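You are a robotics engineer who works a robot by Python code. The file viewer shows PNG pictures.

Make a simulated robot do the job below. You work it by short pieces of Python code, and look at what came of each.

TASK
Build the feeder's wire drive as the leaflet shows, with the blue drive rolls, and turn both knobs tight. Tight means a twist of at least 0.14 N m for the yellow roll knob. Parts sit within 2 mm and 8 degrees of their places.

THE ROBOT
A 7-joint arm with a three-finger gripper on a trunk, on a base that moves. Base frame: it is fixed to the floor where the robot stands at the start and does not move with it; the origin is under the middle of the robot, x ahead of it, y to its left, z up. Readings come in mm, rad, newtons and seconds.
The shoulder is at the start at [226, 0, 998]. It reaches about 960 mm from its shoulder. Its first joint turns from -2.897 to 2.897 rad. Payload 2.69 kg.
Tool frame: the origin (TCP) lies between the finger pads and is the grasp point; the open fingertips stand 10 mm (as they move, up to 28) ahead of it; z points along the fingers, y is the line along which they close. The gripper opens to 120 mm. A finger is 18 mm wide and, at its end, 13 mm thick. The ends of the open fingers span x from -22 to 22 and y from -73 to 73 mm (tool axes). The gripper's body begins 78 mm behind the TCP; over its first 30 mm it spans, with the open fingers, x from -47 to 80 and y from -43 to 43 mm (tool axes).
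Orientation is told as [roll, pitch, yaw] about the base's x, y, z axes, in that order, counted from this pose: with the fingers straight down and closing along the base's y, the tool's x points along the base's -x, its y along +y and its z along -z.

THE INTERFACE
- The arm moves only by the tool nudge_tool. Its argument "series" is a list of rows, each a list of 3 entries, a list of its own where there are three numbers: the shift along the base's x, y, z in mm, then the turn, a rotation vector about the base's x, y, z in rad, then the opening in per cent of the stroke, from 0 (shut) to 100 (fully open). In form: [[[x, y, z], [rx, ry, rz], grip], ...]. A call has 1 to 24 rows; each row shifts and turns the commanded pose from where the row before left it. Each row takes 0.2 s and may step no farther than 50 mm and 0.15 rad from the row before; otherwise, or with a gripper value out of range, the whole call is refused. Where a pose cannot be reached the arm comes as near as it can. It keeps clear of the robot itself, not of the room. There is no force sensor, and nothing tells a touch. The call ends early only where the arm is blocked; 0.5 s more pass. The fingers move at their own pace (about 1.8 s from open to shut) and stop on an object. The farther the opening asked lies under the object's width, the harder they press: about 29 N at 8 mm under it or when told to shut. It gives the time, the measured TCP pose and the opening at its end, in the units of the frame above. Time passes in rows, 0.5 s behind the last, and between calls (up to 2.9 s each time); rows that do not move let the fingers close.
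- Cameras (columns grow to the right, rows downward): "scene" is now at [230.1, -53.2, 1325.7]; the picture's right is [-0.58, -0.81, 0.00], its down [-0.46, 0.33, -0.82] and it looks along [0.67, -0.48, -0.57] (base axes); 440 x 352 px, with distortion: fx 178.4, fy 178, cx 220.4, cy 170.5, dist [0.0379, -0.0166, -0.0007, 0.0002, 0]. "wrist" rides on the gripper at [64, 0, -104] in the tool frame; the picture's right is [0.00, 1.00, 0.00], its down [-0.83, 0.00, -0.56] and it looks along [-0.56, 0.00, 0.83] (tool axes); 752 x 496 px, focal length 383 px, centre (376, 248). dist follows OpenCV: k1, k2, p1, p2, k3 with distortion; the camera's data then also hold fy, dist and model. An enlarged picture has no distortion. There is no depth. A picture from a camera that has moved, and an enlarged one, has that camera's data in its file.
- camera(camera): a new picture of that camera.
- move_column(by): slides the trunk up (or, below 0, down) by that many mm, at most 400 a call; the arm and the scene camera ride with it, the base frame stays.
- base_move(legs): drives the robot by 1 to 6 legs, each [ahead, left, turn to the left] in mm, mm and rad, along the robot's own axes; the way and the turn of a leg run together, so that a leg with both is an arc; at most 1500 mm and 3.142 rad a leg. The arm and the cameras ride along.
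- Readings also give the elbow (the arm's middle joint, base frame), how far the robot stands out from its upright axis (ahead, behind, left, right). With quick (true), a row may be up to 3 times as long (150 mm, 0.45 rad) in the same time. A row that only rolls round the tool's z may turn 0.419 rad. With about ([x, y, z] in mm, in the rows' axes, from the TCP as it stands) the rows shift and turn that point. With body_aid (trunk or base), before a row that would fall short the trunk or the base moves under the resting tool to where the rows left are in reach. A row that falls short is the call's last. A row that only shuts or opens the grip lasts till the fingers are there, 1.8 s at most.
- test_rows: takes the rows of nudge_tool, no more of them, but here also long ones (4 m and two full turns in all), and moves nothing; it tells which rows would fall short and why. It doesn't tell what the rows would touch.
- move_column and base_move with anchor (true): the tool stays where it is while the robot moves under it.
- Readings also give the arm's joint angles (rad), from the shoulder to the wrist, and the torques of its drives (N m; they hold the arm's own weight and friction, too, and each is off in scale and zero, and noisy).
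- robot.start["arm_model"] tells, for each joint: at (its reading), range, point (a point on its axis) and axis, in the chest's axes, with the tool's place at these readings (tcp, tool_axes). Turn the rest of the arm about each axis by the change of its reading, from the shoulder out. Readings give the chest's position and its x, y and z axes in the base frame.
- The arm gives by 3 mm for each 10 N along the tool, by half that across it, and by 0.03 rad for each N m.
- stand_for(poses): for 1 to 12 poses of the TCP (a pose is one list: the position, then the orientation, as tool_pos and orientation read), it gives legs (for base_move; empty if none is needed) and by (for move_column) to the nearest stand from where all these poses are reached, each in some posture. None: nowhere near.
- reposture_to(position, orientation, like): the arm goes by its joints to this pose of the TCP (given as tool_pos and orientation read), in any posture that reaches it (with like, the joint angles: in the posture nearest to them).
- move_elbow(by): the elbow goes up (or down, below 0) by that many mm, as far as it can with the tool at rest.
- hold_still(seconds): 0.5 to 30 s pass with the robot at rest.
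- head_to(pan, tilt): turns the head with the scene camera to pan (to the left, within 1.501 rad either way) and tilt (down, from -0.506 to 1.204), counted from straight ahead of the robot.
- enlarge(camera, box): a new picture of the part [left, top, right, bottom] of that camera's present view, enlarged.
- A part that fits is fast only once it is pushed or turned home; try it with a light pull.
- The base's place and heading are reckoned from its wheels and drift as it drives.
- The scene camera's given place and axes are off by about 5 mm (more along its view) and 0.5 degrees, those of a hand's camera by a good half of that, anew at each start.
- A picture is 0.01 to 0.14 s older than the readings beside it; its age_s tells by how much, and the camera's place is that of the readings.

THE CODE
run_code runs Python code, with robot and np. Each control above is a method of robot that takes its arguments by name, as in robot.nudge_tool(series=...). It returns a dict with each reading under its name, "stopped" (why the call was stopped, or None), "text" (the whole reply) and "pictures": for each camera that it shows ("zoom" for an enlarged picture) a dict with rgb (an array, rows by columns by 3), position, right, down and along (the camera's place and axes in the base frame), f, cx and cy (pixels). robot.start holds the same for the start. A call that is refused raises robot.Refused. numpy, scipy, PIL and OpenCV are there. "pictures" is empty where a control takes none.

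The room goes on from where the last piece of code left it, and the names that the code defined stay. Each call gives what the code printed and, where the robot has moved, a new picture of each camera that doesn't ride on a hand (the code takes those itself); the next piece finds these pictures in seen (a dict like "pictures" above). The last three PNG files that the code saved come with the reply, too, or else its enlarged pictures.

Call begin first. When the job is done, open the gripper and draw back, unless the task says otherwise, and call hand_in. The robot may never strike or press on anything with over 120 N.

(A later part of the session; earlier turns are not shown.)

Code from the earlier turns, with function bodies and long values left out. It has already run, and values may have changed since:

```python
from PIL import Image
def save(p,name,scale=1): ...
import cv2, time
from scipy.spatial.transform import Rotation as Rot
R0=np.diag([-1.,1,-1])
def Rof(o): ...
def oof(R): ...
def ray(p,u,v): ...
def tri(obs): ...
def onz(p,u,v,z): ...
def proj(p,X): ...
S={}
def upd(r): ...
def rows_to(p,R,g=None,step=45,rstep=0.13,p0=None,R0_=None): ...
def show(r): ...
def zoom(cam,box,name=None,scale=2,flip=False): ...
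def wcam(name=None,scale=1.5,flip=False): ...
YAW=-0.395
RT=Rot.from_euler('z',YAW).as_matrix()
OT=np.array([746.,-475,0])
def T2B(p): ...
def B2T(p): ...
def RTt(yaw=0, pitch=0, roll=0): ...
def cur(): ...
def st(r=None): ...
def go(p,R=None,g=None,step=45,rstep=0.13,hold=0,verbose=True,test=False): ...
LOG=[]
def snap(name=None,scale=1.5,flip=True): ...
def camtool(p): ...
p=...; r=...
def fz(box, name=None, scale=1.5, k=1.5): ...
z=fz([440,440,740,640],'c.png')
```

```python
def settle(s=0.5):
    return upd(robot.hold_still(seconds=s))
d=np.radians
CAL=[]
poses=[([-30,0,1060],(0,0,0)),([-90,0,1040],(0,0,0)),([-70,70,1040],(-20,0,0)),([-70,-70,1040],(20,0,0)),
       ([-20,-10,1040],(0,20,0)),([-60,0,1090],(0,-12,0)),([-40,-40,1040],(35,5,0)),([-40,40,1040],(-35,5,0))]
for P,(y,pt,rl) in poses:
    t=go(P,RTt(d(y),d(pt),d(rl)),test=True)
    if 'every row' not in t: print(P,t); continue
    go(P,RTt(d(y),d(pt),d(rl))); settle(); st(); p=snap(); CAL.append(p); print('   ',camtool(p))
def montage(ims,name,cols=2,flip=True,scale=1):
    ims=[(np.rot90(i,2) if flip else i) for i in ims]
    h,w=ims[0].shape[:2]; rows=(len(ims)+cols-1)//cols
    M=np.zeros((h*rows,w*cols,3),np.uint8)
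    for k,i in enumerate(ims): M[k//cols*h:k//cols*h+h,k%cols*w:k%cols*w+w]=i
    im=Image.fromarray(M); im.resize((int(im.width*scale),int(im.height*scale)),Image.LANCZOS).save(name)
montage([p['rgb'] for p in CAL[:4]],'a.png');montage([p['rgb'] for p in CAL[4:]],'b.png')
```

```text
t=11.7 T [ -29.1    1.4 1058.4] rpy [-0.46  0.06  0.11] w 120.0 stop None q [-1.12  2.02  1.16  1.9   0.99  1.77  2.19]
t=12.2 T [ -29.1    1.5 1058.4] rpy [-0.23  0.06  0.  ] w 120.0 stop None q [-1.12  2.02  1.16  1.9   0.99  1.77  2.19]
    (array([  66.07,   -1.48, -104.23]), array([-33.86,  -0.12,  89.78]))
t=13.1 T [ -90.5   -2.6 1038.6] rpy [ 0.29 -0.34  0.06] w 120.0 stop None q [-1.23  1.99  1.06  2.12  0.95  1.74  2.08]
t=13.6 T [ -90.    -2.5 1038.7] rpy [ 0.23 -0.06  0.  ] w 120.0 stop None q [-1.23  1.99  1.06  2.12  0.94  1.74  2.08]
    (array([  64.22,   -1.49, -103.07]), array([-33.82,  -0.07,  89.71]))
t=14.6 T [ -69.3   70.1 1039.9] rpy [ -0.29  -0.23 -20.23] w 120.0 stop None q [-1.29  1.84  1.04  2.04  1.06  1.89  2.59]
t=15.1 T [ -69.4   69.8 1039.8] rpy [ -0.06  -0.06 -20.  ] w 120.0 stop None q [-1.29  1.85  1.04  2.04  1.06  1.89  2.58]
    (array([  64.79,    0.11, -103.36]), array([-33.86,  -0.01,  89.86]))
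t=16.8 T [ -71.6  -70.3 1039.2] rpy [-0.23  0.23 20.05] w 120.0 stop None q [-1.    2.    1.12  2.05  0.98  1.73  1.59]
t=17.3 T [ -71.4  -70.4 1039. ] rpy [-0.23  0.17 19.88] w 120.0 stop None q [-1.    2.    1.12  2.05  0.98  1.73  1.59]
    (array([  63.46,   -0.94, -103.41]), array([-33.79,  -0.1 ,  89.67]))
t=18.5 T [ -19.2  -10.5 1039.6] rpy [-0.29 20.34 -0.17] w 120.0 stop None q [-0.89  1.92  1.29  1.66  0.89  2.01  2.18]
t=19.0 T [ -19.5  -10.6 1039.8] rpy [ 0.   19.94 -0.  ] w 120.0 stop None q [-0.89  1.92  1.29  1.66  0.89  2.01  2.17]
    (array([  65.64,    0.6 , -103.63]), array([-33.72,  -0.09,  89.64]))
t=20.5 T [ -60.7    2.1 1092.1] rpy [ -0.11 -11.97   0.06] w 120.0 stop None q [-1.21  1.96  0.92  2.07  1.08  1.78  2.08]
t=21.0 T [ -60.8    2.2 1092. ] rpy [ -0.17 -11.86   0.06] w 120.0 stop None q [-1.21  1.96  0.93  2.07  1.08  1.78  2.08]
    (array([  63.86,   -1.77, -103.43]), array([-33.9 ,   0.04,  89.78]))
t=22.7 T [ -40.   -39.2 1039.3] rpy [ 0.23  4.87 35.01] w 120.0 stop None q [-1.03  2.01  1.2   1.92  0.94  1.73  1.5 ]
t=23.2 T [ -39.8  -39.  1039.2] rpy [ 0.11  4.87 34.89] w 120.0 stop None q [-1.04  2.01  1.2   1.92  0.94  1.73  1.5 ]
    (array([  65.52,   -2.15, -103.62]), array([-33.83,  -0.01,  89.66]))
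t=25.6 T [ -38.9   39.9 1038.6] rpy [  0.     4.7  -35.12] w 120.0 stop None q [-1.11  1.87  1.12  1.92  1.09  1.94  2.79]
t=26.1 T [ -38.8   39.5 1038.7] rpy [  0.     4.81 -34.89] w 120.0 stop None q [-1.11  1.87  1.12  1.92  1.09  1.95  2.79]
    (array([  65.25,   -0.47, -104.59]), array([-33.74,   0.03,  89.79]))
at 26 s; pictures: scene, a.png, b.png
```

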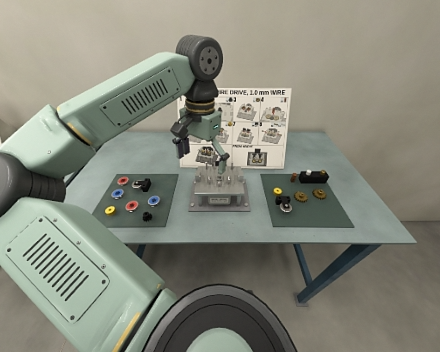

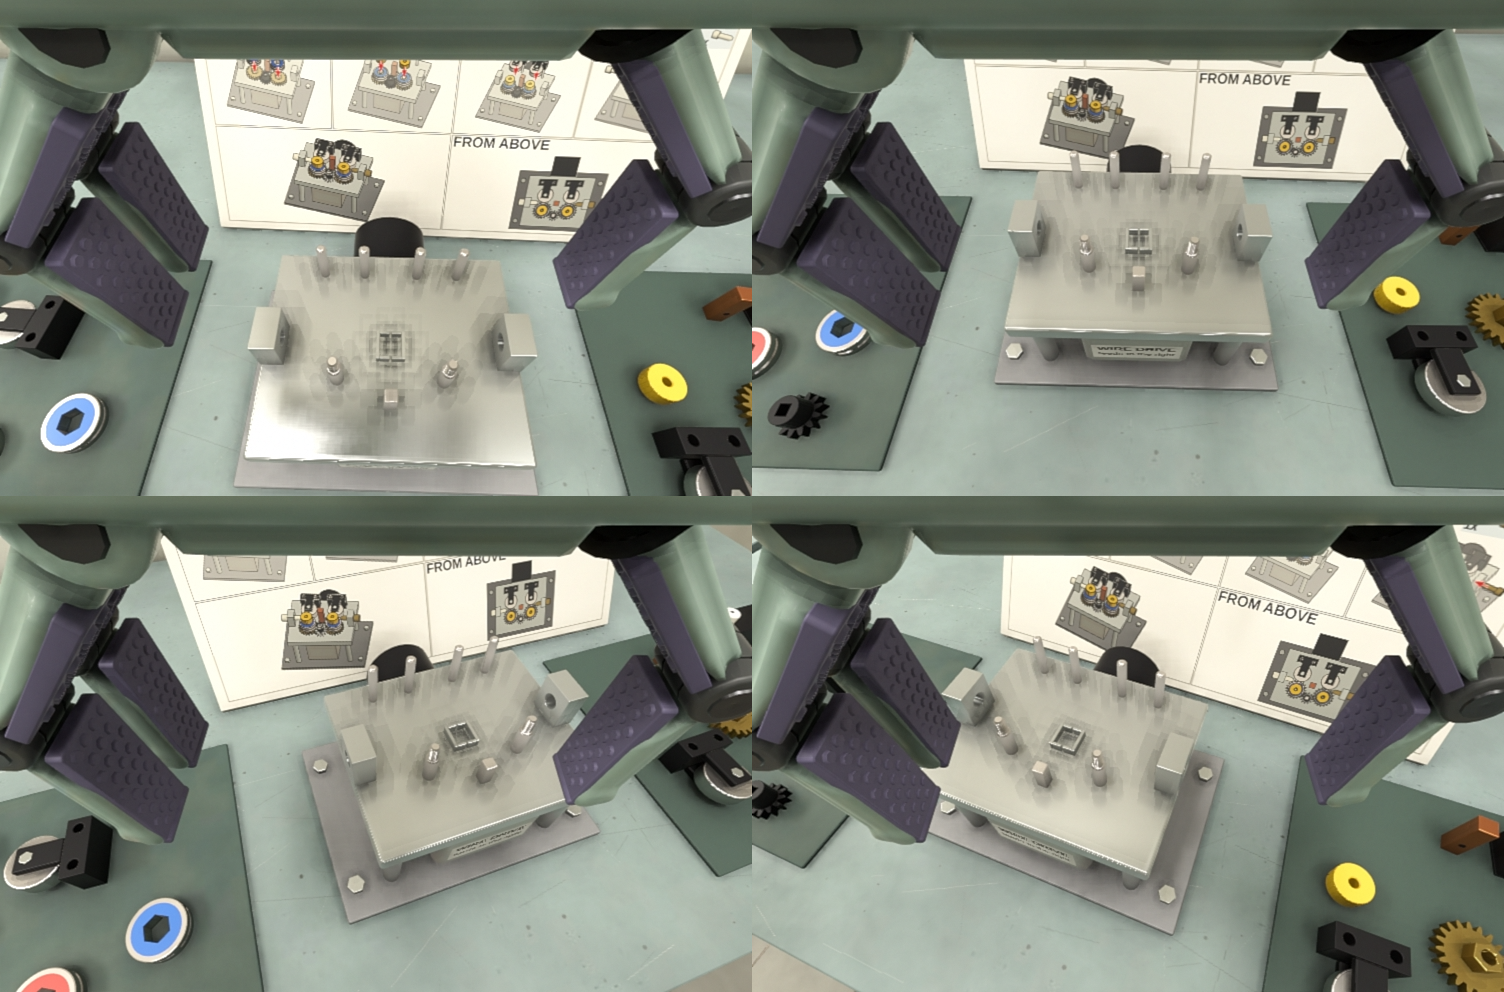

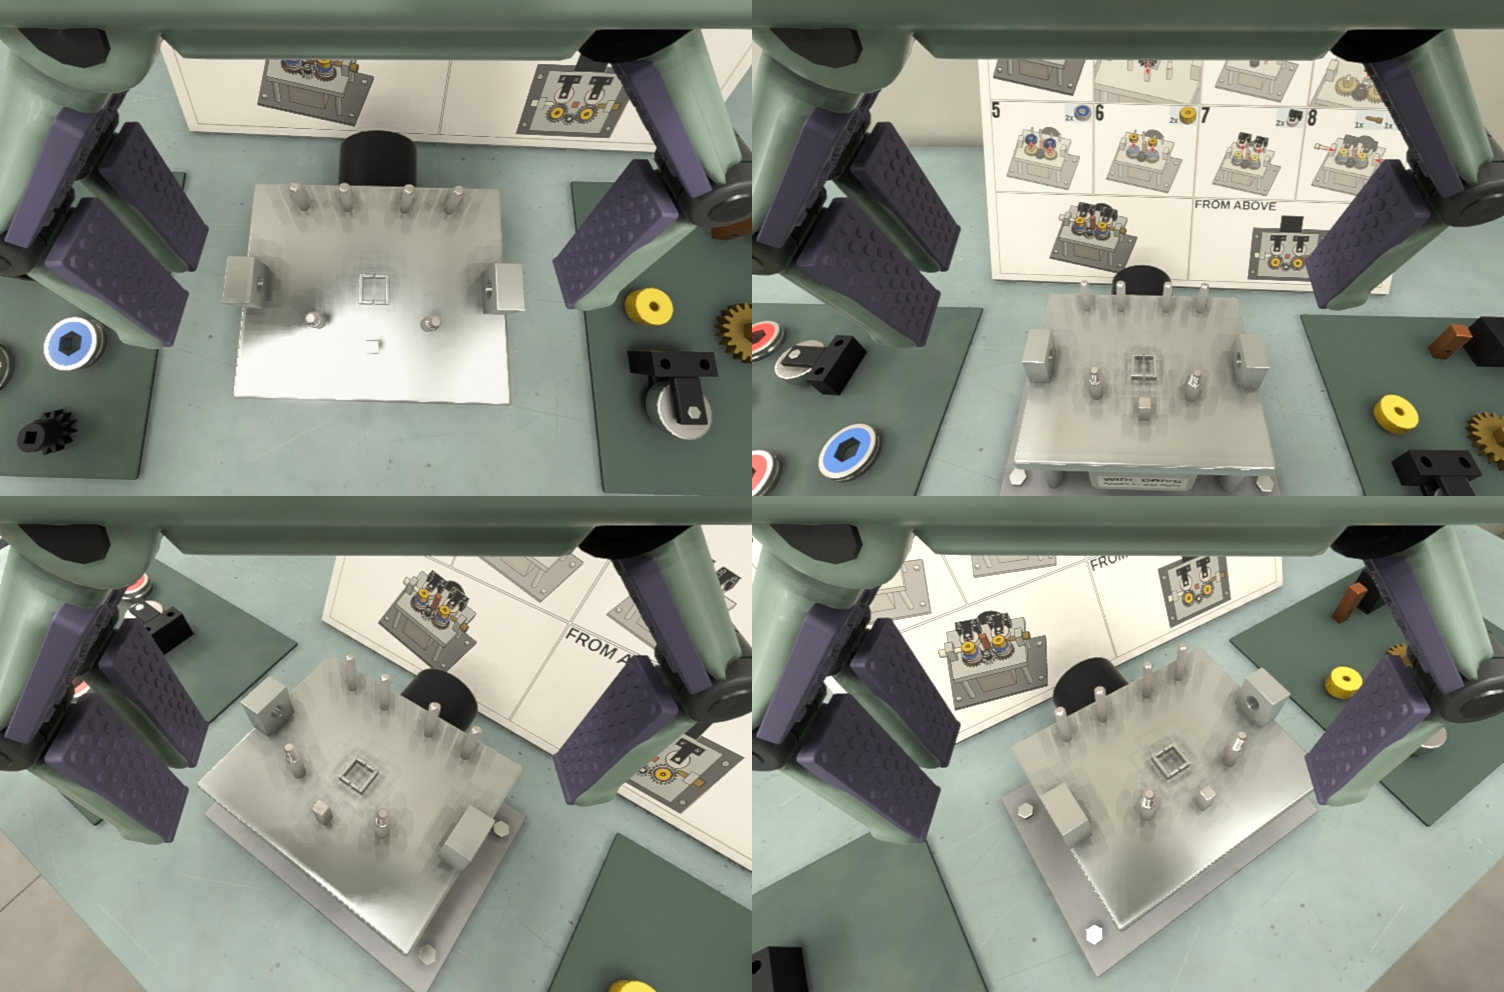

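```python
from scipy.optimize import least_squares
from scipy.sparse import lil_matrix
def campose(p):  # in T frame: (C, Rc) with Rc columns right,down,along
    Rc=np.array([p['right'],p['down'],p['along']]).T
    U,_,Vt=np.linalg.svd(Rc); return B2T(p['position']),RT.T@(U@Vt)
stack=np.array([p['rgb'] for p in CAL]).astype(float)
# gripper mask (open fingers), in flipped coords
m=np.full((496,752),255,np.uint8)
for poly in [[(0,0),(752,0),(752,64),(0,64)],[(0,0),(170,0),(170,110),(215,225),(195,280),(195,320),(175,355),(110,352),(0,285)],[(570,0),(752,0),(752,235),(690,240),(620,315),(560,315),(548,255),(625,155)]]:
    cv2.fillPoly(m,[np.array(poly,np.int32)],0)
MASK_OPEN=np.rot90(m,2).copy()
sift=cv2.SIFT_create(contrastThreshold=0.015,enable_precise_upscale=True) 
def feats(p,mask=None):
    g=cv2.cvtColor(p['rgb'],cv2.COLOR_RGB2GRAY)
    k,dsc=sift.detectAndCompute(g,mask)
    return np.array([x.pt for x in k])+0.5,dsc,np.array([x.size for x in k])
for p in CAL: p['kp'],p['ds'],p['sz']=feats(p,MASK_OPEN); print(len(p['kp']),end=' ')
def rays(p,uv,pose=None):
    C,Rc=pose or campose(p); uv=np.atleast_2d(uv)
    dd=np.c_[(uv[:,0]-p['cx'])/p['f'],(uv[:,1]-p['cy'])/p['f'],np.ones(len(uv))]@Rc.T
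    return C,dd/np.linalg.norm(dd,axis=1)[:,None]
def tracks(P,tol=3.5):
    par={}
    def find(a):
        while par.setdefault(a,a)!=a: a=par[a]
        return a
    bf=cv2.BFMatcher()
    for i in range(len(P)):
        for j in range(i+1,len(P)):
            Ci,di=rays(P[i],P[i]['kp']);Cj,dj=rays(P[j],P[j]['kp'])
            if np.linalg.norm(Ci-Cj)>260: continue
            for a,b in bf.knnMatch(P[i]['ds'],P[j]['ds'],k=2):
                if a.distance<0.75*b.distance and P[i]['sz'][a.queryIdx]<10:
                    n=np.cross(di[a.queryIdx],dj[a.trainIdx]); 
                    if abs((Cj-Ci)@n)/np.linalg.norm(n)<tol: par[find((i,a.queryIdx))]=find((j,a.trainIdx))
    G={}
    for a in list(par): G.setdefault(find(a),[]).append(a)
    out=[]
    for g in G.values():
        if len(set(i for i,_ in g))!=len(g) or len(g)<3: continue
        A=np.zeros((3,3));b=np.zeros(3);rr=[]
        for i,k in g:
            C,dd=rays(P[i],P[i]['kp'][k]);M=np.eye(3)-np.outer(dd[0],dd[0]);A+=M;b+=M@C;rr.append((C,M))
        x=np.linalg.solve(A,b)
        if max(np.linalg.norm(M@(x-C)) for C,M in rr)<tol and 800<x[2]<1200: out.append((g,x))
    return out
TR=tracks(CAL);print(len(TR))
X=np.array([x for g,x in TR]);print(np.histogram(X[:,2],bins=20))
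```

```text
1265 988 967 1057 844 1388 851 941 278
(array([10,  5,  9,  8, 12, 26, 29, 15, 22, 34, 19, 20, 13, 12, 25, 10,  5,  2,  0,  2]), array([853.853, 859.772, 865.691, 871.609, 877.528, 883.447, 889.366, 895.285, 901.204, 907.123, 913.042, 918.961, 924.879, 930.798, 936.717, 942.636, 948.555,
       954.474, 960.393, 966.312, 972.231]))
at 26 s; pictures: none, as the robot has not moved
```

```python
def projc(pose,p,X):
    C,Rc=pose; dd=(np.atleast_2d(X)-C)@Rc
    return np.c_[p['cx']+p['f']*dd[:,0]/dd[:,2],p['cy']+p['f']*dd[:,1]/dd[:,2]]
def BA(P,TR,sp=0.6,sr=0.0015):
    n=len(P);m=len(TR)
    oi=np.array([i for g,x in TR for i,k in g]);oj=np.array([j for j,(g,x) in enumerate(TR) for _ in g]);ouv=np.array([P[i]['kp'][k] for g,x in TR for i,k in g])
    G=[campose(p) for p in P];C0=np.array([g[0] for g in G]);Rg=np.array([g[1] for g in G])
    f=np.array([p['f'] for p in P])[oi];cc=np.array([[p['cx'],p['cy']] for p in P])[oi]
    def unpack(v):
        h=v[:6];dv=v[6:6+6*n].reshape(n,6);X=v[6+6*n:].reshape(m,3)
        Rc=Rg@Rot.from_rotvec(h[3:]/200).as_matrix()@Rot.from_rotvec(dv[:,3:]/200).as_matrix()
        C=C0+Rg@h[:3]+dv[:,:3]
        return h,dv,X,C,Rc
    def res(v):
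        h,dv,X,C,Rc=unpack(v)
        dd=np.einsum('ni,nij->nj',X[oj]-C[oi],Rc[oi]); e=(cc+f[:,None]*dd[:,:2]/dd[:,2:]-ouv)/0.25
        e=e/np.sqrt(np.sqrt(1+(e**2).sum(1)/4))[:,None]
        return np.r_[e.ravel(),(dv[:,:3]/sp).ravel(),(dv[:,3:]/200/sr).ravel(),h[:3]/2.5,h[3:]/200/0.005]
    v0=np.r_[np.zeros(6+6*n),np.array([x for g,x in TR]).ravel()]
    no=len(oi);Sp=lil_matrix((2*no+6*n+6,len(v0)),dtype=int)
    for o in range(no):
        for rr in (2*o,2*o+1):
            Sp[rr,:6]=1;Sp[rr,6+6*oi[o]:12+6*oi[o]]=1;Sp[rr,6+6*n+3*oj[o]:9+6*n+3*oj[o]]=1
    for i in range(n):
        for k in range(3): Sp[2*no+3*i+k,6+6*i+k]=1;Sp[2*no+3*n+3*i+k,6+6*i+3+k]=1
    for k in range(6): Sp[2*no+6*n+k,k]=1
    from scipy.optimize._numdiff import approx_derivative,group_columns
    import scipy.sparse as sps, scipy.sparse.linalg as spl
    Sp=Sp.tocsr();grp=group_columns(Sp);v=v0
    for it in range(25):
        J=approx_derivative(res,v,method='2-point',abs_step=1e-4,sparsity=(Sp,grp));e=res(v)
        H=(J.T@J+1e-6*sps.eye(len(v))).tocsc();s=spl.spsolve(H,-J.T@e);v=v+s
    h,dv,X,C,Rc=unpack(v)
    dd=np.einsum('ni,nij->nj',X[oj]-C[oi],Rc[oi]); e=np.linalg.norm(cc+f[:,None]*dd[:,:2]/dd[:,2:]-ouv,axis=1)
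    E=np.zeros((len(v),6));E[:6]=np.eye(6);cov=spl.splu(H).solve(E)[:6]
    print('median err px',np.median(e),'h',h[:3],np.degrees(h[3:]/200),'sd',np.sqrt(np.diag(cov)))
    return h,dv,X,C,Rc,e,oi,oj
h,dv,X,C,Rc,e,oi,oj=BA(CAL,TR)
for i,p in enumerate(CAL):
    print(dv[i,:3],np.degrees(dv[i,3:]/200),'| cam in tool',p['tR'].T@(C[i]-p['tp']),np.degrees(Rot.from_matrix(p['tR'].T@Rc[i]).as_euler('xyz')),(oi==i).sum())
```

```text
median err px 0.1663617978782851 h [ 0.752  3.757 -0.358] [-0.155 -0.035 -0.186] sd [0.771 0.866 1.526 0.312 0.382 0.488]
[ 1.213 -0.214 -0.921] [-0.089  0.051 -0.072] | cam in tool [  61.942   -0.927 -105.697] [-34.106  -0.256  89.553] 182
[-1.211  0.447  1.109] [0.017 0.03  0.013] | cam in tool [  62.511   -0.265 -106.567] [-33.955  -0.171  89.574] 192
[-0.368 -0.625  1.09 ] [ 0.039 -0.013 -0.032] | cam in tool [  61.998    0.152 -106.844] [-33.972  -0.17   89.708] 121
[-0.302  0.226 -0.049] [-0.02  -0.014  0.025] | cam in tool [  60.746    0.144 -105.744] [-33.962  -0.227  89.568] 160
[ 0.102 -0.633  0.416] [-0.011 -0.054  0.026] | cam in tool [  62.76     0.743 -106.437] [-33.885  -0.253  89.553] 82
[-0.056  0.999 -0.64 ] [0.003 0.007 0.059] | cam in tool [  61.13    -0.013 -105.209] [-34.055  -0.053  89.693] 155
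[ 0.41   0.011 -0.567] [ 0.048 -0.008 -0.033] | cam in tool [  62.216   -1.607 -105.469] [-33.938  -0.165  89.504] 110
[ 0.278 -0.125 -0.38 ] [-0.    -0.002 -0.002] | cam in tool [  62.002    0.345 -106.625] [-33.892  -0.106  89.653] 115
at 26 s; pictures: none, as the robot has not moved
```

```python
poses=[([-40,0,1040],(60,0,0)),([-40,0,1040],(100,0,0)),([-40,0,1040],(140,0,0)),([-40,-30,1040],(20,-25,0)),([-50,-60,1040],(0,0,20)),([-50,60,1040],(0,0,-20)),
       ([-30,150,1020],(0,0,0)),([-30,240,980],(0,0,0)),([0,240,1000],(30,15,0)),([-30,100,1040],(0,0,0)),([-30,-130,1040],(0,0,0)),([-20,-220,980],(0,0,0)),([20,-240,1000],(-30,15,0))]
n0=len(CAL)
for P,(y,pt,rl) in poses:
    t=go(P,RTt(d(y),d(pt),d(rl)),test=True)
    if 'every row' not in t: print(P,t); continue
    go(P,RTt(d(y),d(pt),d(rl)),verbose=False); settle(); st(); p=snap(); CAL.append(p)
montage([p['rgb'] for p in CAL[n0:n0+6]],'a.png');montage([p['rgb'] for p in CAL[n0+6:]],'b.png')
```

```text
t=29.8 T [ -41.5   -2.3 1040.2] rpy [-0.17  0.23 59.87] w 120.0 stop None q [-1.15  2.02  1.17  1.98  0.99  1.72  1.13]
t=32.0 T [ -39.1   -0.2 1041.8] rpy [ 0.06 -0.11 99.87] w 120.0 stop None q [-1.13  1.99  1.15  1.97  1.02  1.76  0.41]
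t=34.1 T [ -39.8    0.6 1038.9] rpy [  0.11  -0.11 140.03] w 120.0 stop None q [-1.14  2.    1.17  1.97  1.    1.74 -0.28]
t=38.4 T [ -40.3  -30.4 1041. ] rpy [  0.17 -24.69  20.05] w 120.0 stop None q [-1.05  1.9   1.01  2.25  1.39  1.8   1.52]
t=40.4 T [ -50.8  -60.6 1039.5] rpy [19.88 -0.29  0.11] w 120.0 stop None q [-0.78  2.03  1.23  1.96  1.12  2.01  1.87]
t=42.6 T [ -48.4   61.5 1038.3] rpy [-20.11  -0.29   0.11] w 120.0 stop None q [-1.34  1.72  1.05  1.95  0.96  1.74  2.34]
t=44.2 T [ -30.8  149.7 1022.2] rpy [ 0.23  0.23 -0.11] w 120.0 stop None q [-1.38  1.88  1.19  1.88  1.15  1.82  2.52]
t=45.8 T [-29.6 239.8 981.2] rpy [-0.06  0.29 -0.06] w 120.0 stop None q [-1.49  1.79  1.27  1.81  1.28  1.81  2.75]
t=47.7 T [ -1.  241.5 998.1] rpy [-0.11 14.95 30.19] w 120.0 stop None q [-1.3   1.92  1.45  1.46  1.04  1.91  2.36]
t=49.6 T [ -28.3   96.3 1041.5] rpy [ 0.17  0.06 -0.17] w 120.0 stop None q [-1.32  1.99  1.19  1.89  1.04  1.76  2.43]
t=51.7 T [ -29.8 -128.3 1040.7] rpy [-0.17 -0.23 -0.11] w 120.0 stop None q [-0.77  2.    1.21  1.89  1.04  1.74  1.89]
t=53.2 T [ -21.  -221.3  979.7] rpy [ 0.11 -0.11  0.29] w 120.0 stop None q [-0.49  1.93  1.36  1.82  1.17  1.68  1.74]
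t=55.1 T [  20.3 -237.6 1000. ] rpy [ -0.11  15.36 -30.25] w 120.0 stop None q [-0.25  1.9   1.45  1.39  1.09  1.95  2.43]
at 55 s; pictures: scene, a.png, b.png
```

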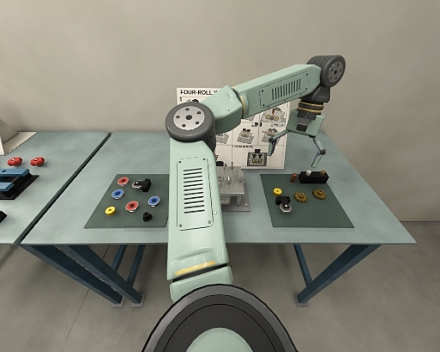

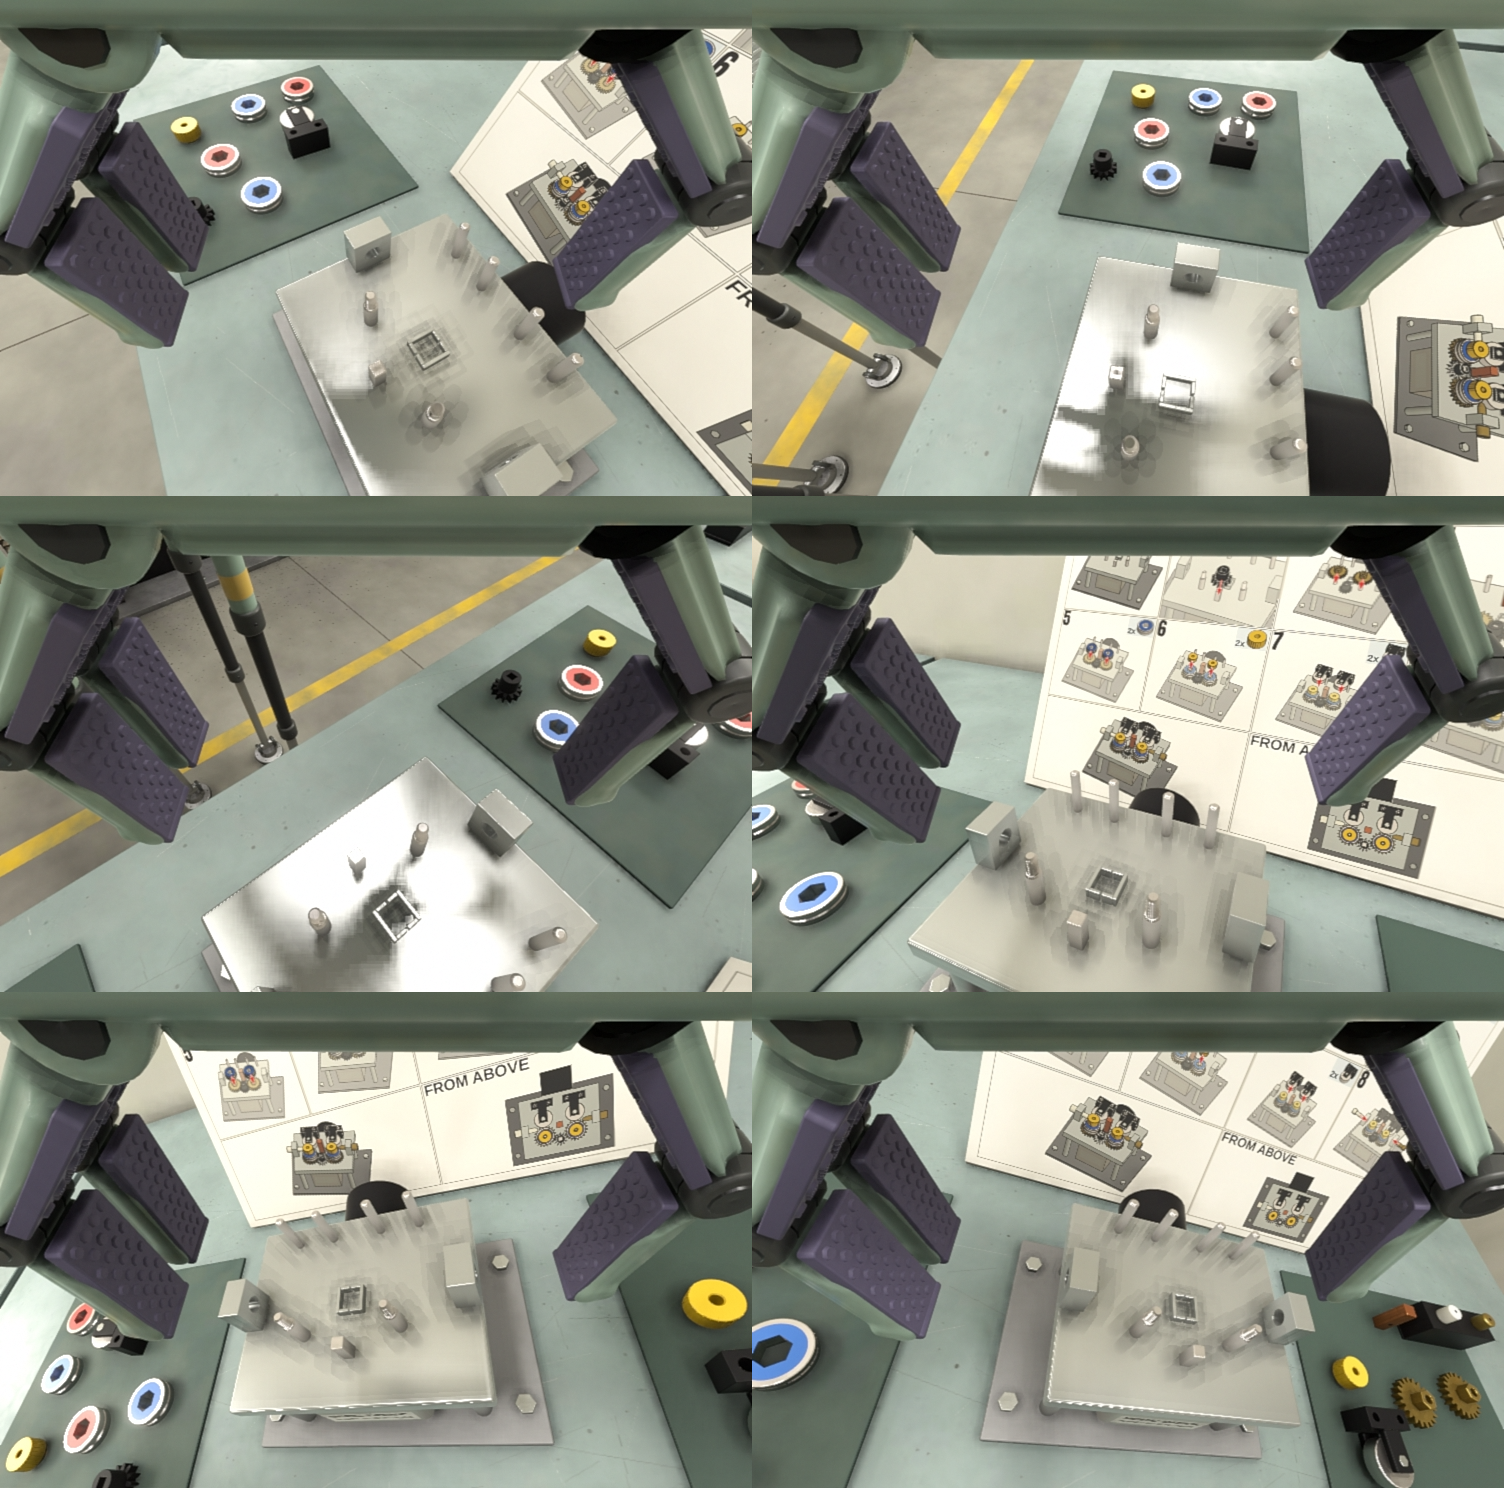

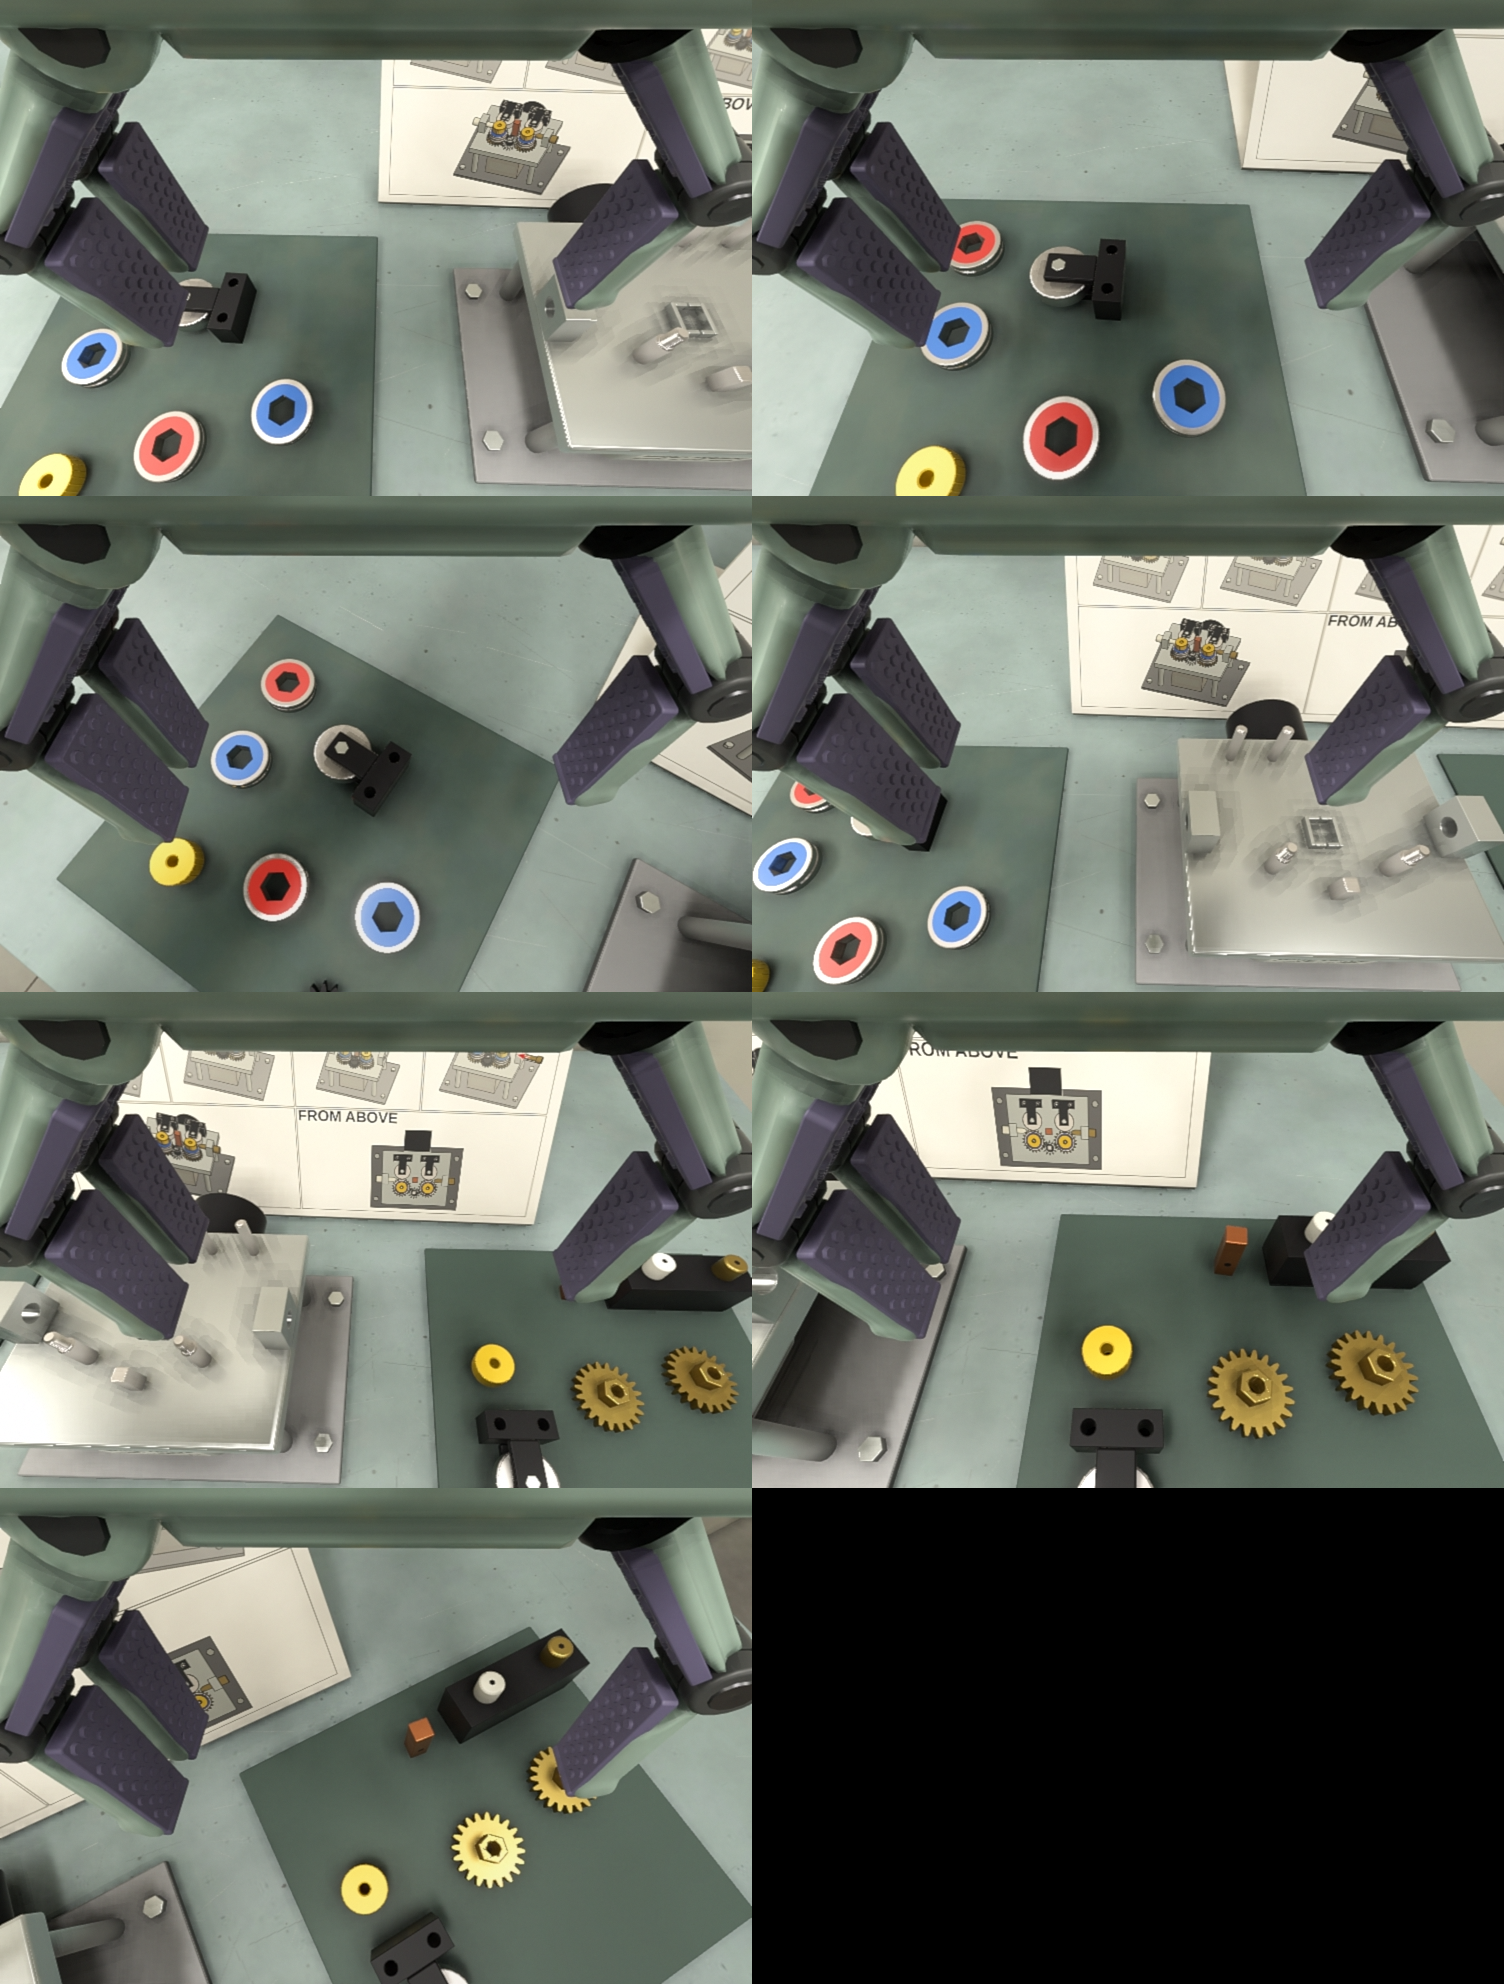

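```python
for p in CAL[n0:]: p['kp'],p['ds'],p['sz']=feats(p,MASK_OPEN)
# corrected prior poses for matching
_cp=campose
H=h.copy()
def campose_c(p):
    C,Rc=_cp(p); return C+Rc@H[:3],Rc@Rot.from_rotvec(H[3:]/200).as_matrix()
campose=campose_c
TR=tracks(CAL,3.0);print(len(TR))
campose=_cp
h,dv,X,C,Rc,e,oi,oj=BA(CAL,TR,0.6,0.001)
ct=[]
for i,p in enumerate(CAL):
    ct.append(np.r_[p['tR'].T@(C[i]-p['tp']),np.degrees(Rot.from_matrix(p['tR'].T@Rc[i]).as_euler('xyz'))])
    print(dv[i,:3],np.degrees(dv[i,3:]/200),'| cam in tool',ct[-1],(oi==i).sum(),np.median(e[oi==i]).round(2))
print(np.mean(ct,0),np.std(ct,0))
```

```text
511
median err px 0.3745619624687673 h [0.035 2.499 2.283] [-0.083 -0.083 -0.164] sd [0.265 0.455 0.685 0.117 0.136 0.166]
[ 1.49  -0.255 -0.743] [-0.006  0.02  -0.063] | cam in tool [  61.236   -1.689 -102.983  -33.951   -0.304   89.623] 223 0.49
[-0.996  0.349  1.205] [0.023 0.011 0.014] | cam in tool [  61.867   -1.08  -103.77   -33.877   -0.213   89.631] 200 0.44
[ 0.269 -1.079  1.438] [ 0.08  -0.064 -0.025] | cam in tool [  60.815   -0.773 -104.298  -33.86    -0.235   89.788] 152 0.3
[-0.607  0.293  0.242] [0.    0.019 0.055] | cam in tool [  60.583   -0.41  -103.142  -33.869   -0.21    89.62 ] 185 0.39
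[ 0.669 -0.726  0.186] [-0.007 -0.062  0.048] | cam in tool [  61.724   -0.068 -103.52   -33.809   -0.274   89.621] 98 0.52
[-0.318  0.726 -0.736] [0.043 0.013 0.041] | cam in tool [  60.975   -0.998 -102.274  -33.943   -0.086   89.72 ] 203 0.4
[-0.207  0.391 -0.429] [ 0.074 -0.044  0.012] | cam in tool [  62.086   -1.657 -102.687  -33.84    -0.196   89.607] 122 0.36
[ 0.532 -0.805 -0.429] [-0.049 -0.01   0.015] | cam in tool [  60.98    -0.78  -103.732  -33.869   -0.131   89.716] 122 0.25
[ 0.805 -0.741 -0.375] [-0.08   0.065 -0.036] | cam in tool [  62.182   -0.745 -102.857  -33.984   -0.036   89.587] 79 0.31
[ 0.493  0.188 -0.107] [ 0.006 -0.082  0.034] | cam in tool [  60.599    1.286 -102.508  -33.778   -0.113   89.62 ] 63 0.25
[-0.189  0.672 -0.699] [ 0.032  0.035 -0.004] | cam in tool [  60.707    1.032 -103.117  -33.775   -0.111   89.615] 10 0.35
[-0.36   0.421 -0.436] [-0.067  0.013 -0.011] | cam in tool [  60.911   -0.876 -102.747  -33.928   -0.164   89.562] 162 0.44
[-0.543  0.574  0.273] [-0.088 -0.043  0.039] | cam in tool [  61.149    0.214 -103.217  -33.944   -0.194   89.625] 213 0.4
[ 1.127 -1.144 -0.711] [-0.061  0.034  0.022] | cam in tool [  60.619   -0.931 -104.241  -33.722   -0.109   89.707] 187 0.32
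[ 0.395  0.629 -0.046] [ 0.008 -0.024  0.063] | cam in tool [  60.494   -0.824 -103.095  -33.841   -0.133   89.609] 86 0.25
[-0.593  0.825 -0.127] [0.042 0.047 0.054] | cam in tool [  61.125   -0.898 -102.84   -33.757   -0.124   89.672] 8 0.57
[-0.534 -0.341  0.838] [ 0.032 -0.005 -0.163] | cam in tool [  62.817   -1.208 -103.899  -33.987   -0.31    89.499] 4 0.48
[-0.446  0.452  0.104] [-0.025  0.001 -0.085] | cam in tool [  61.056   -0.33  -103.127  -33.781   -0.217   89.697] 100 0.31
[-0.835 -0.265  0.068] [ 0.065  0.046 -0.114] | cam in tool [  62.122   -2.108 -103.621  -33.872    0.002   89.632] 135 0.51
[-0.381  0.519  0.085] [0.005 0.038 0.038] | cam in tool [  59.904   -1.468 -103.906  -33.842   -0.068   89.6  ] 44 0.35
[ 0.37  -0.49   0.517] [-0.031 -0.011  0.061] | cam in tool [  61.419   -1.44  -103.789  -34.062   -0.206   89.648] 10 0.38
[  61.208   -0.75  -103.303  -33.871   -0.163   89.638] [0.685 0.817 0.553 0.085 0.082 0.061]
at 55 s; pictures: none, as the robot has not moved
```

```python
from scipy.optimize._numdiff import approx_derivative,group_columns
import scipy.sparse as sps, scipy.sparse.linalg as spl
RC_NOM=Rot.from_euler('xyz',np.radians([-33.87,-0.16,89.64])).as_matrix(); PC_NOM=np.array([61.2,-0.75,-103.3])
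def BA2(P,TR,intr=True,iters=3):
    n=len(P);m=len(TR)
    oi=np.array([i for g,x in TR for i,k in g]);oj=np.array([j for j,(g,x) in enumerate(TR) for _ in g]);ouv=np.array([P[i]['kp'][k] for g,x in TR for i,k in g])
    G=[_cp(p) for p in P];C0=np.array([g[0] for g in G]);Rg=np.array([g[1] for g in G])
    tp=np.array([p['tp'] for p in P]);tR=np.array([p['tR'] for p in P])
    f=P[0]['f'];cc=np.array([376.,248]);NG=16;w=np.ones(len(oi))
    def unpack(v):
        h=v[:NG];dv=v[NG:NG+6*n].reshape(n,6);X=v[NG+6*n:].reshape(m,3)
        Rc=Rg@Rot.from_rotvec(h[3:6]/200).as_matrix()@Rot.from_rotvec(dv[:,3:]/200).as_matrix()
        return h,dv,X,C0+Rg@h[:3]+dv[:,:3],Rc
    def rep(v):
        h,dv,X,C,Rc=unpack(v)
        dd=np.einsum('ni,nij->nj',X[oj]-C[oi],Rc[oi]);xy=dd[:,:2]/dd[:,2:]
        return cc+h[12:14]+(f+h[14])*xy*(1+h[15]/100*(xy**2).sum(1))[:,None]-ouv
    def res(v):
        h,dv,X,C,Rc=unpack(v)
        e=rep(v)/0.2*w[:,None]
        et=np.einsum('nji,nj->ni',tR,C-tp)-PC_NOM-h[6:9]
        er=Rot.from_matrix(RC_NOM.T@np.transpose(tR,(0,2,1))@Rc).as_rotvec()-h[9:12]/200
        return np.r_[e.ravel(),np.c_[dv[:,:3]/0.6,dv[:,3:]/200/0.001,et/0.65,er/0.0014].ravel(),h[:3]/3,h[3:6]/200/0.006,h[6:12]/10,h[12:]/(3 if intr else 1e-3),(X-X0).ravel()/30]
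    X0=np.array([x for g,x in TR]);v=np.r_[np.zeros(NG+6*n),X0.ravel()];v[:3]=[0.3,3,1]
    no=len(oi);Sp=lil_matrix((2*no+12*n+NG+3*m,len(v)),dtype=int)
    for o in range(no):
        Sp[2*o:2*o+2,:NG]=1;Sp[2*o:2*o+2,NG+6*oi[o]:NG+6+6*oi[o]]=1;Sp[2*o:2*o+2,NG+6*n+3*oj[o]:NG+3+6*n+3*oj[o]]=1
    for i in range(n): Sp[2*no+12*i:2*no+12*i+12,NG+6*i:NG+6+6*i]=1;Sp[2*no+12*i:2*no+12*i+12,:NG]=1
    for k in range(NG): Sp[2*no+12*n+k,k]=1
    for k in range(3*m): Sp[2*no+12*n+NG+k,NG+6*n+k]=1
    Sp=Sp.tocsr();grp=group_columns(Sp)
    for it in range(30):
        e=np.linalg.norm(rep(v),axis=1); s=max(0.35,2*0.7**it); w=1/(1+(e/s)**2)
        J=approx_derivative(res,v,method='2-point',abs_step=1e-4,sparsity=(Sp,grp))
        Hh=(J.T@J).tocsc();v=v+spl.spsolve(Hh,-J.T@res(v))
    h,dv,X,C,Rc=unpack(v);e=np.linalg.norm(rep(v),axis=1)
    E=np.zeros((len(v),NG));E[:NG]=np.eye(NG);sd=np.sqrt(np.diag(spl.splu(Hh).solve(E)[:NG]))
    print('median',np.median(e),'frac>1',(e>1).mean());print('h',h);print('sd',sd)
    return h,dv,X,C,Rc,e,oi,oj
o1=BA2(CAL,TR,True);o2=BA2(CAL,TR,False)
```

```text
median 0.13665866890071618 frac>1 0.09600997506234414
h [ 0.052  2.193  2.415 -0.466 -0.037 -0.258  0.191  0.016  0.278 -0.181  0.247  0.303  0.27  -0.112  0.346  0.018]
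sd [0.24  0.361 0.587 0.139 0.123 0.136 0.289 0.247 0.631 0.146 0.13  0.143 0.188 0.256 0.365 0.054]
median 0.13601163777048406 frac>1 0.09517871986699916
h [-0.064  2.259  2.706 -0.476 -0.074 -0.29  -0.026 -0.098  0.483 -0.191  0.21   0.271  0.    -0.     0.     0.   ]
sd [0.225 0.347 0.503 0.104 0.117 0.135 0.24  0.232 0.569 0.112 0.125 0.142 0.001 0.001 0.001 0.001]
at 55 s; pictures: none, as the robot has not moved
```

```python
h,dv,X,C,Rc,e,oi,oj=o2
H=h[:6].copy(); PC=PC_NOM+h[6:9]; RC=RC_NOM@Rot.from_rotvec(h[9:12]/200).as_matrix()
for i,p in enumerate(CAL): p['pose']=(C[i],Rc[i])
ok_=np.array([k for g,x in TR for i,k in g])
good=[j for j in range(len(TR)) if (e[oj==j]<0.45).sum()>=3 and (e[oj==j]<0.45).mean()>0.6]
MX=[];MD=[];MJ=[]
for o in range(len(oi)):
    if oj[o] in good and e[o]<0.45: MX.append(X[oj[o]]);MD.append(CAL[oi[o]]['ds'][ok_[o]]);MJ.append(oj[o])
MX=np.array(MX);MD=np.array(MD);MJ=np.array(MJ);print(len(good),len(MX))
def prior(p):
    C1,R1=campose_c(p); C2=p['tp']+p['tR']@PC; R2=p['tR']@RC
    return (C1+C2)/2, R1@Rot.from_rotvec(Rot.from_matrix(R1.T@R2).as_rotvec()*0.25).as_matrix()
def tool_of(pose):
    Rt=pose[1]@RC.T; return pose[0]-Rt@PC,Rt
Xg=X[good];L=Xg[(Xg[:,0]>100)&(Xg[:,2]>865)&(Xg[:,0]<260)]
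for it in range(5):
    c0=L.mean(0);n_=np.linalg.svd(L-c0)[2][2];dd=(L-c0)@n_;L=L[abs(dd)<max(0.4,2*dd.std())]
print('leaflet',len(L),c0,n_,dd.std())
LEAF=(c0,n_)
print(Xg[Xg[:,0]<100].round(1))
```

```text
312 1494
leaflet 207 [159.082 -49.632 928.989] [-0.866  0.036  0.499] 0.28550173288766034
[[  39.7 -287.3  866.1]
 [ -65.  -209.1  891.3]
 [ -77.8 -128.8  860.8]
 [ -77.8 -128.8  860.7]
 [ -22.1  -14.5  940.4]
 [ -22.2   -0.1  944.7]
 [  35.2    0.7  942.3]
 [  23.9  275.   891.7]
 [  40.8 -277.7  866.5]
 [ -15.9  -71.5  953. ]
 [ -15.8 -272.2  868.6]
 [  42.6 -277.2  900.8]
 [ -64.8 -209.1  870.9]
 [ -12.8   -9.6  943.7]
 [  36.5    6.4  940.5]
 [ -38.5  114.3  861. ]
 [  40.9 -277.5  866.7]
 [ -15.6 -210.2  881.4]
 [ -82.7 -213.4  891.2]
 [ -54.3 -204.3  891.3]
 [-123.   -21.7  860.7]
 [-137.9  -13.   860.7]
 [ -34.5 -265.7  872.7]
 [ -48.3 -196.   889.8]
 [  92.8  149.5  862.8]
 [ -40.8 -267.4  872.7]
 [ -44.1   -8.9  957.5]
 [ -38.6  114.3  861. ]
 [ -63.1 -208.4  864.8]
 [  53.7  149.7  862.3]
 [-127.6  -20.4  860.5]
 [  -5.7   -1.8  942.8]
 [ -77.4 -112.5  860.9]
 [ -15.8  -68.4  958.7]
 [ -31.5  -36.4  963.4]
 [  93.4  149.4  862.7]
 [ -64.5 -209.5  890.7]
 [  92.6  149.4  862.9]
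 [-106.6  202.5  864.8]
 [  42.2  -96.3  870. ]
 [ -92.2  216.9  871.9]
 [  53.5 -112.   864.5]
 [  41.   244.1  885. ]
 [  99.1  199.2  861.1]
 [ -20.9  -11.1  946.7]
 [  43.9   83.2  871.8]
 [ -33.  -338.5  871.8]]
at 55 s; pictures: none, as the robot has not moved
```

```python
def triT(obs):  # obs: (p,u,v) in flipped full-size coords
    A=np.zeros((3,3));b=np.zeros(3);rs=[]
    for p,u,v in obs:
        o,dd=rays(p,[752-u,496-v],p['pose']);M=np.eye(3)-np.outer(dd[0],dd[0]);A+=M;b+=M@o;rs.append((o,M))
    x=np.linalg.solve(A,b)
    return x,np.array([np.linalg.norm(M@(x-o)) for o,M in rs])
def onzT(p,u,v,z,k=1):
    o,dd=rays(p,[752-u/k,496-v/k],p['pose']);return o+dd[0]*(z-o[2])/dd[0,2]
v0=[(333,360),(452,362),(390,396),(321,250),(363,250),(419,251),(464,252)]
v2=[(434,747),(530,719),(490,763),(372,669),(411,658),(459,648),(492,639)]
v3=[(998,720),(1096,753),(1039,767),(1037,639),(1073,650),(1121,662),(1160,675)]
for a,b,c in zip(v0,v2,v3): print(*triT([(CAL[0],*a),(CAL[2],b[0],b[1]-496),(CAL[3],c[0]-752,c[1]-496)]))
print(*triT([(CAL[0],283,256),(CAL[2],323,697-496)]));print(*triT([(CAL[0],244,459),(CAL[2],381,862-496)]))
print(*triT([(CAL[0],501,259),(CAL[3],1208-752,706-496)]));print(*triT([(CAL[0],535,466),(CAL[3],1147-752,872-496)]))
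print('parts')
A14,A15,A16,A17,A18,A19,A20=CAL[14:21]
print('blue1',*triT([(A14,282,410),(A15,1189-752,396),(A16,387,917-496)]))
print('blue2',*triT([(A14,92,355),(A15,956-752,333),(A16,240,757-496)]))
print('red1',*triT([(A14,168,445),(A15,1061-752,436),(A16,275,887-496)]))
print('red2',*triT([(A15,972-752,243),(A16,287,683-496)]))
print('knobL',*triT([(A14,46,481),(A15,925-752,478),(A16,172,861-496)]))
print('armL holes',*triT([(A14,233,280),(A15,1111-752,249),(A16,394,757-496)]),*triT([(A14,222,317),(A15,1107-752,288),(A16,370,792-496)]))
print('pinion',*triT([(CAL[1],782-752,410),(CAL[4],30,438),(CAL[9],1103-752,156)]))
print('knobR',*triT([(A18,494,1363-992),(A19,1107-752,1349-992),(A20,364,1889-1488)]))
print('gear1',*triT([(A18,618,1391-992),(A19,1257-752,1385-992),(A20,493,1848-1488)]))
print('gear2',*triT([(A18,714,1373-992),(A19,1386-752,1364-992)]))
print('copper',*triT([(A19,1237-752,1233-992),(A20,421,1728-1488)]))
print('white',*triT([(A18,664,1263-992),(A20,492,1682-1488)]))
print('brass',*triT([(A18,737,1265-992),(A20,561,1646-1488)]))
print('armR holes',*triT([(A18,499,1423-992),(A19,1087-752,1426-992),(A20,391,1968-1488)]),*triT([(A18,541,1424-992),(A19,1146-752,1428-992),(A20,434,1940-1488)]))
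```

```text
[-30.429  20.946 971.075] [0.531 0.197 0.431]
[-31.05  -38.681 970.701] [0.586 0.084 0.511]
[-44.242  -8.654 958.891] [0.412 0.278 0.254]
[ 36.855  32.659 970.134] [0.494 0.268 0.291]
[ 36.555   6.637 970.502] [0.583 0.761 0.674]
[ 35.653 -26.724 970.951] [0.509 0.463 0.374]
[ 36.383 -52.97  969.323] [0.495 0.632 0.655]
[ 52.866  63.867 937.894] [0.369 0.369]
[-70.743  65.672 940.002] [0.528 0.528]
[ 49.799 -86.077 938.773] [1.214 1.214]
[-72.827 -82.077 939.819] [0.489 0.489]
parts
blue1 [-44.32  207.104 876.069] [0.383 0.043 0.422]
blue2 [-11.19  335.95  877.743] [0.161 0.282 0.132]
red1 [-63.561 271.369 875.544] [0.391 0.38  0.415]
red2 [ 46.483 338.23  882.76 ] [0.059 0.059]
knobL [-81.867 330.504 880.455] [0.323 0.616 0.345]
armL holes [ 35.564 248.905 893.475] [1.05  0.378 0.779] [  9.585 250.591 892.416] [0.252 0.278 0.268]
pinion [-103.524  214.179  885.37 ] [0.517 0.532 0.724]
knobR [ -15.459 -210.409  881.136] [0.432 0.135 0.389]
gear1 [ -33.685 -286.523  883.934] [0.038 0.189 0.216]
gear2 [ -21.982 -355.197  882.889] [0.261 0.261]
copper [  45.285 -283.78   903.443] [0.304 0.304]
white [  47.638 -334.722  909.239] [0.159 0.159]
brass [  46.858 -387.047  908.26 ] [0.124 0.124]
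armR holes [ -54.536 -204.     892.616] [0.618 0.326 0.921] [ -54.84  -230.227  890.448] [0.981 0.251 0.982]
at 55 s; pictures: none, as the robot has not moved
```

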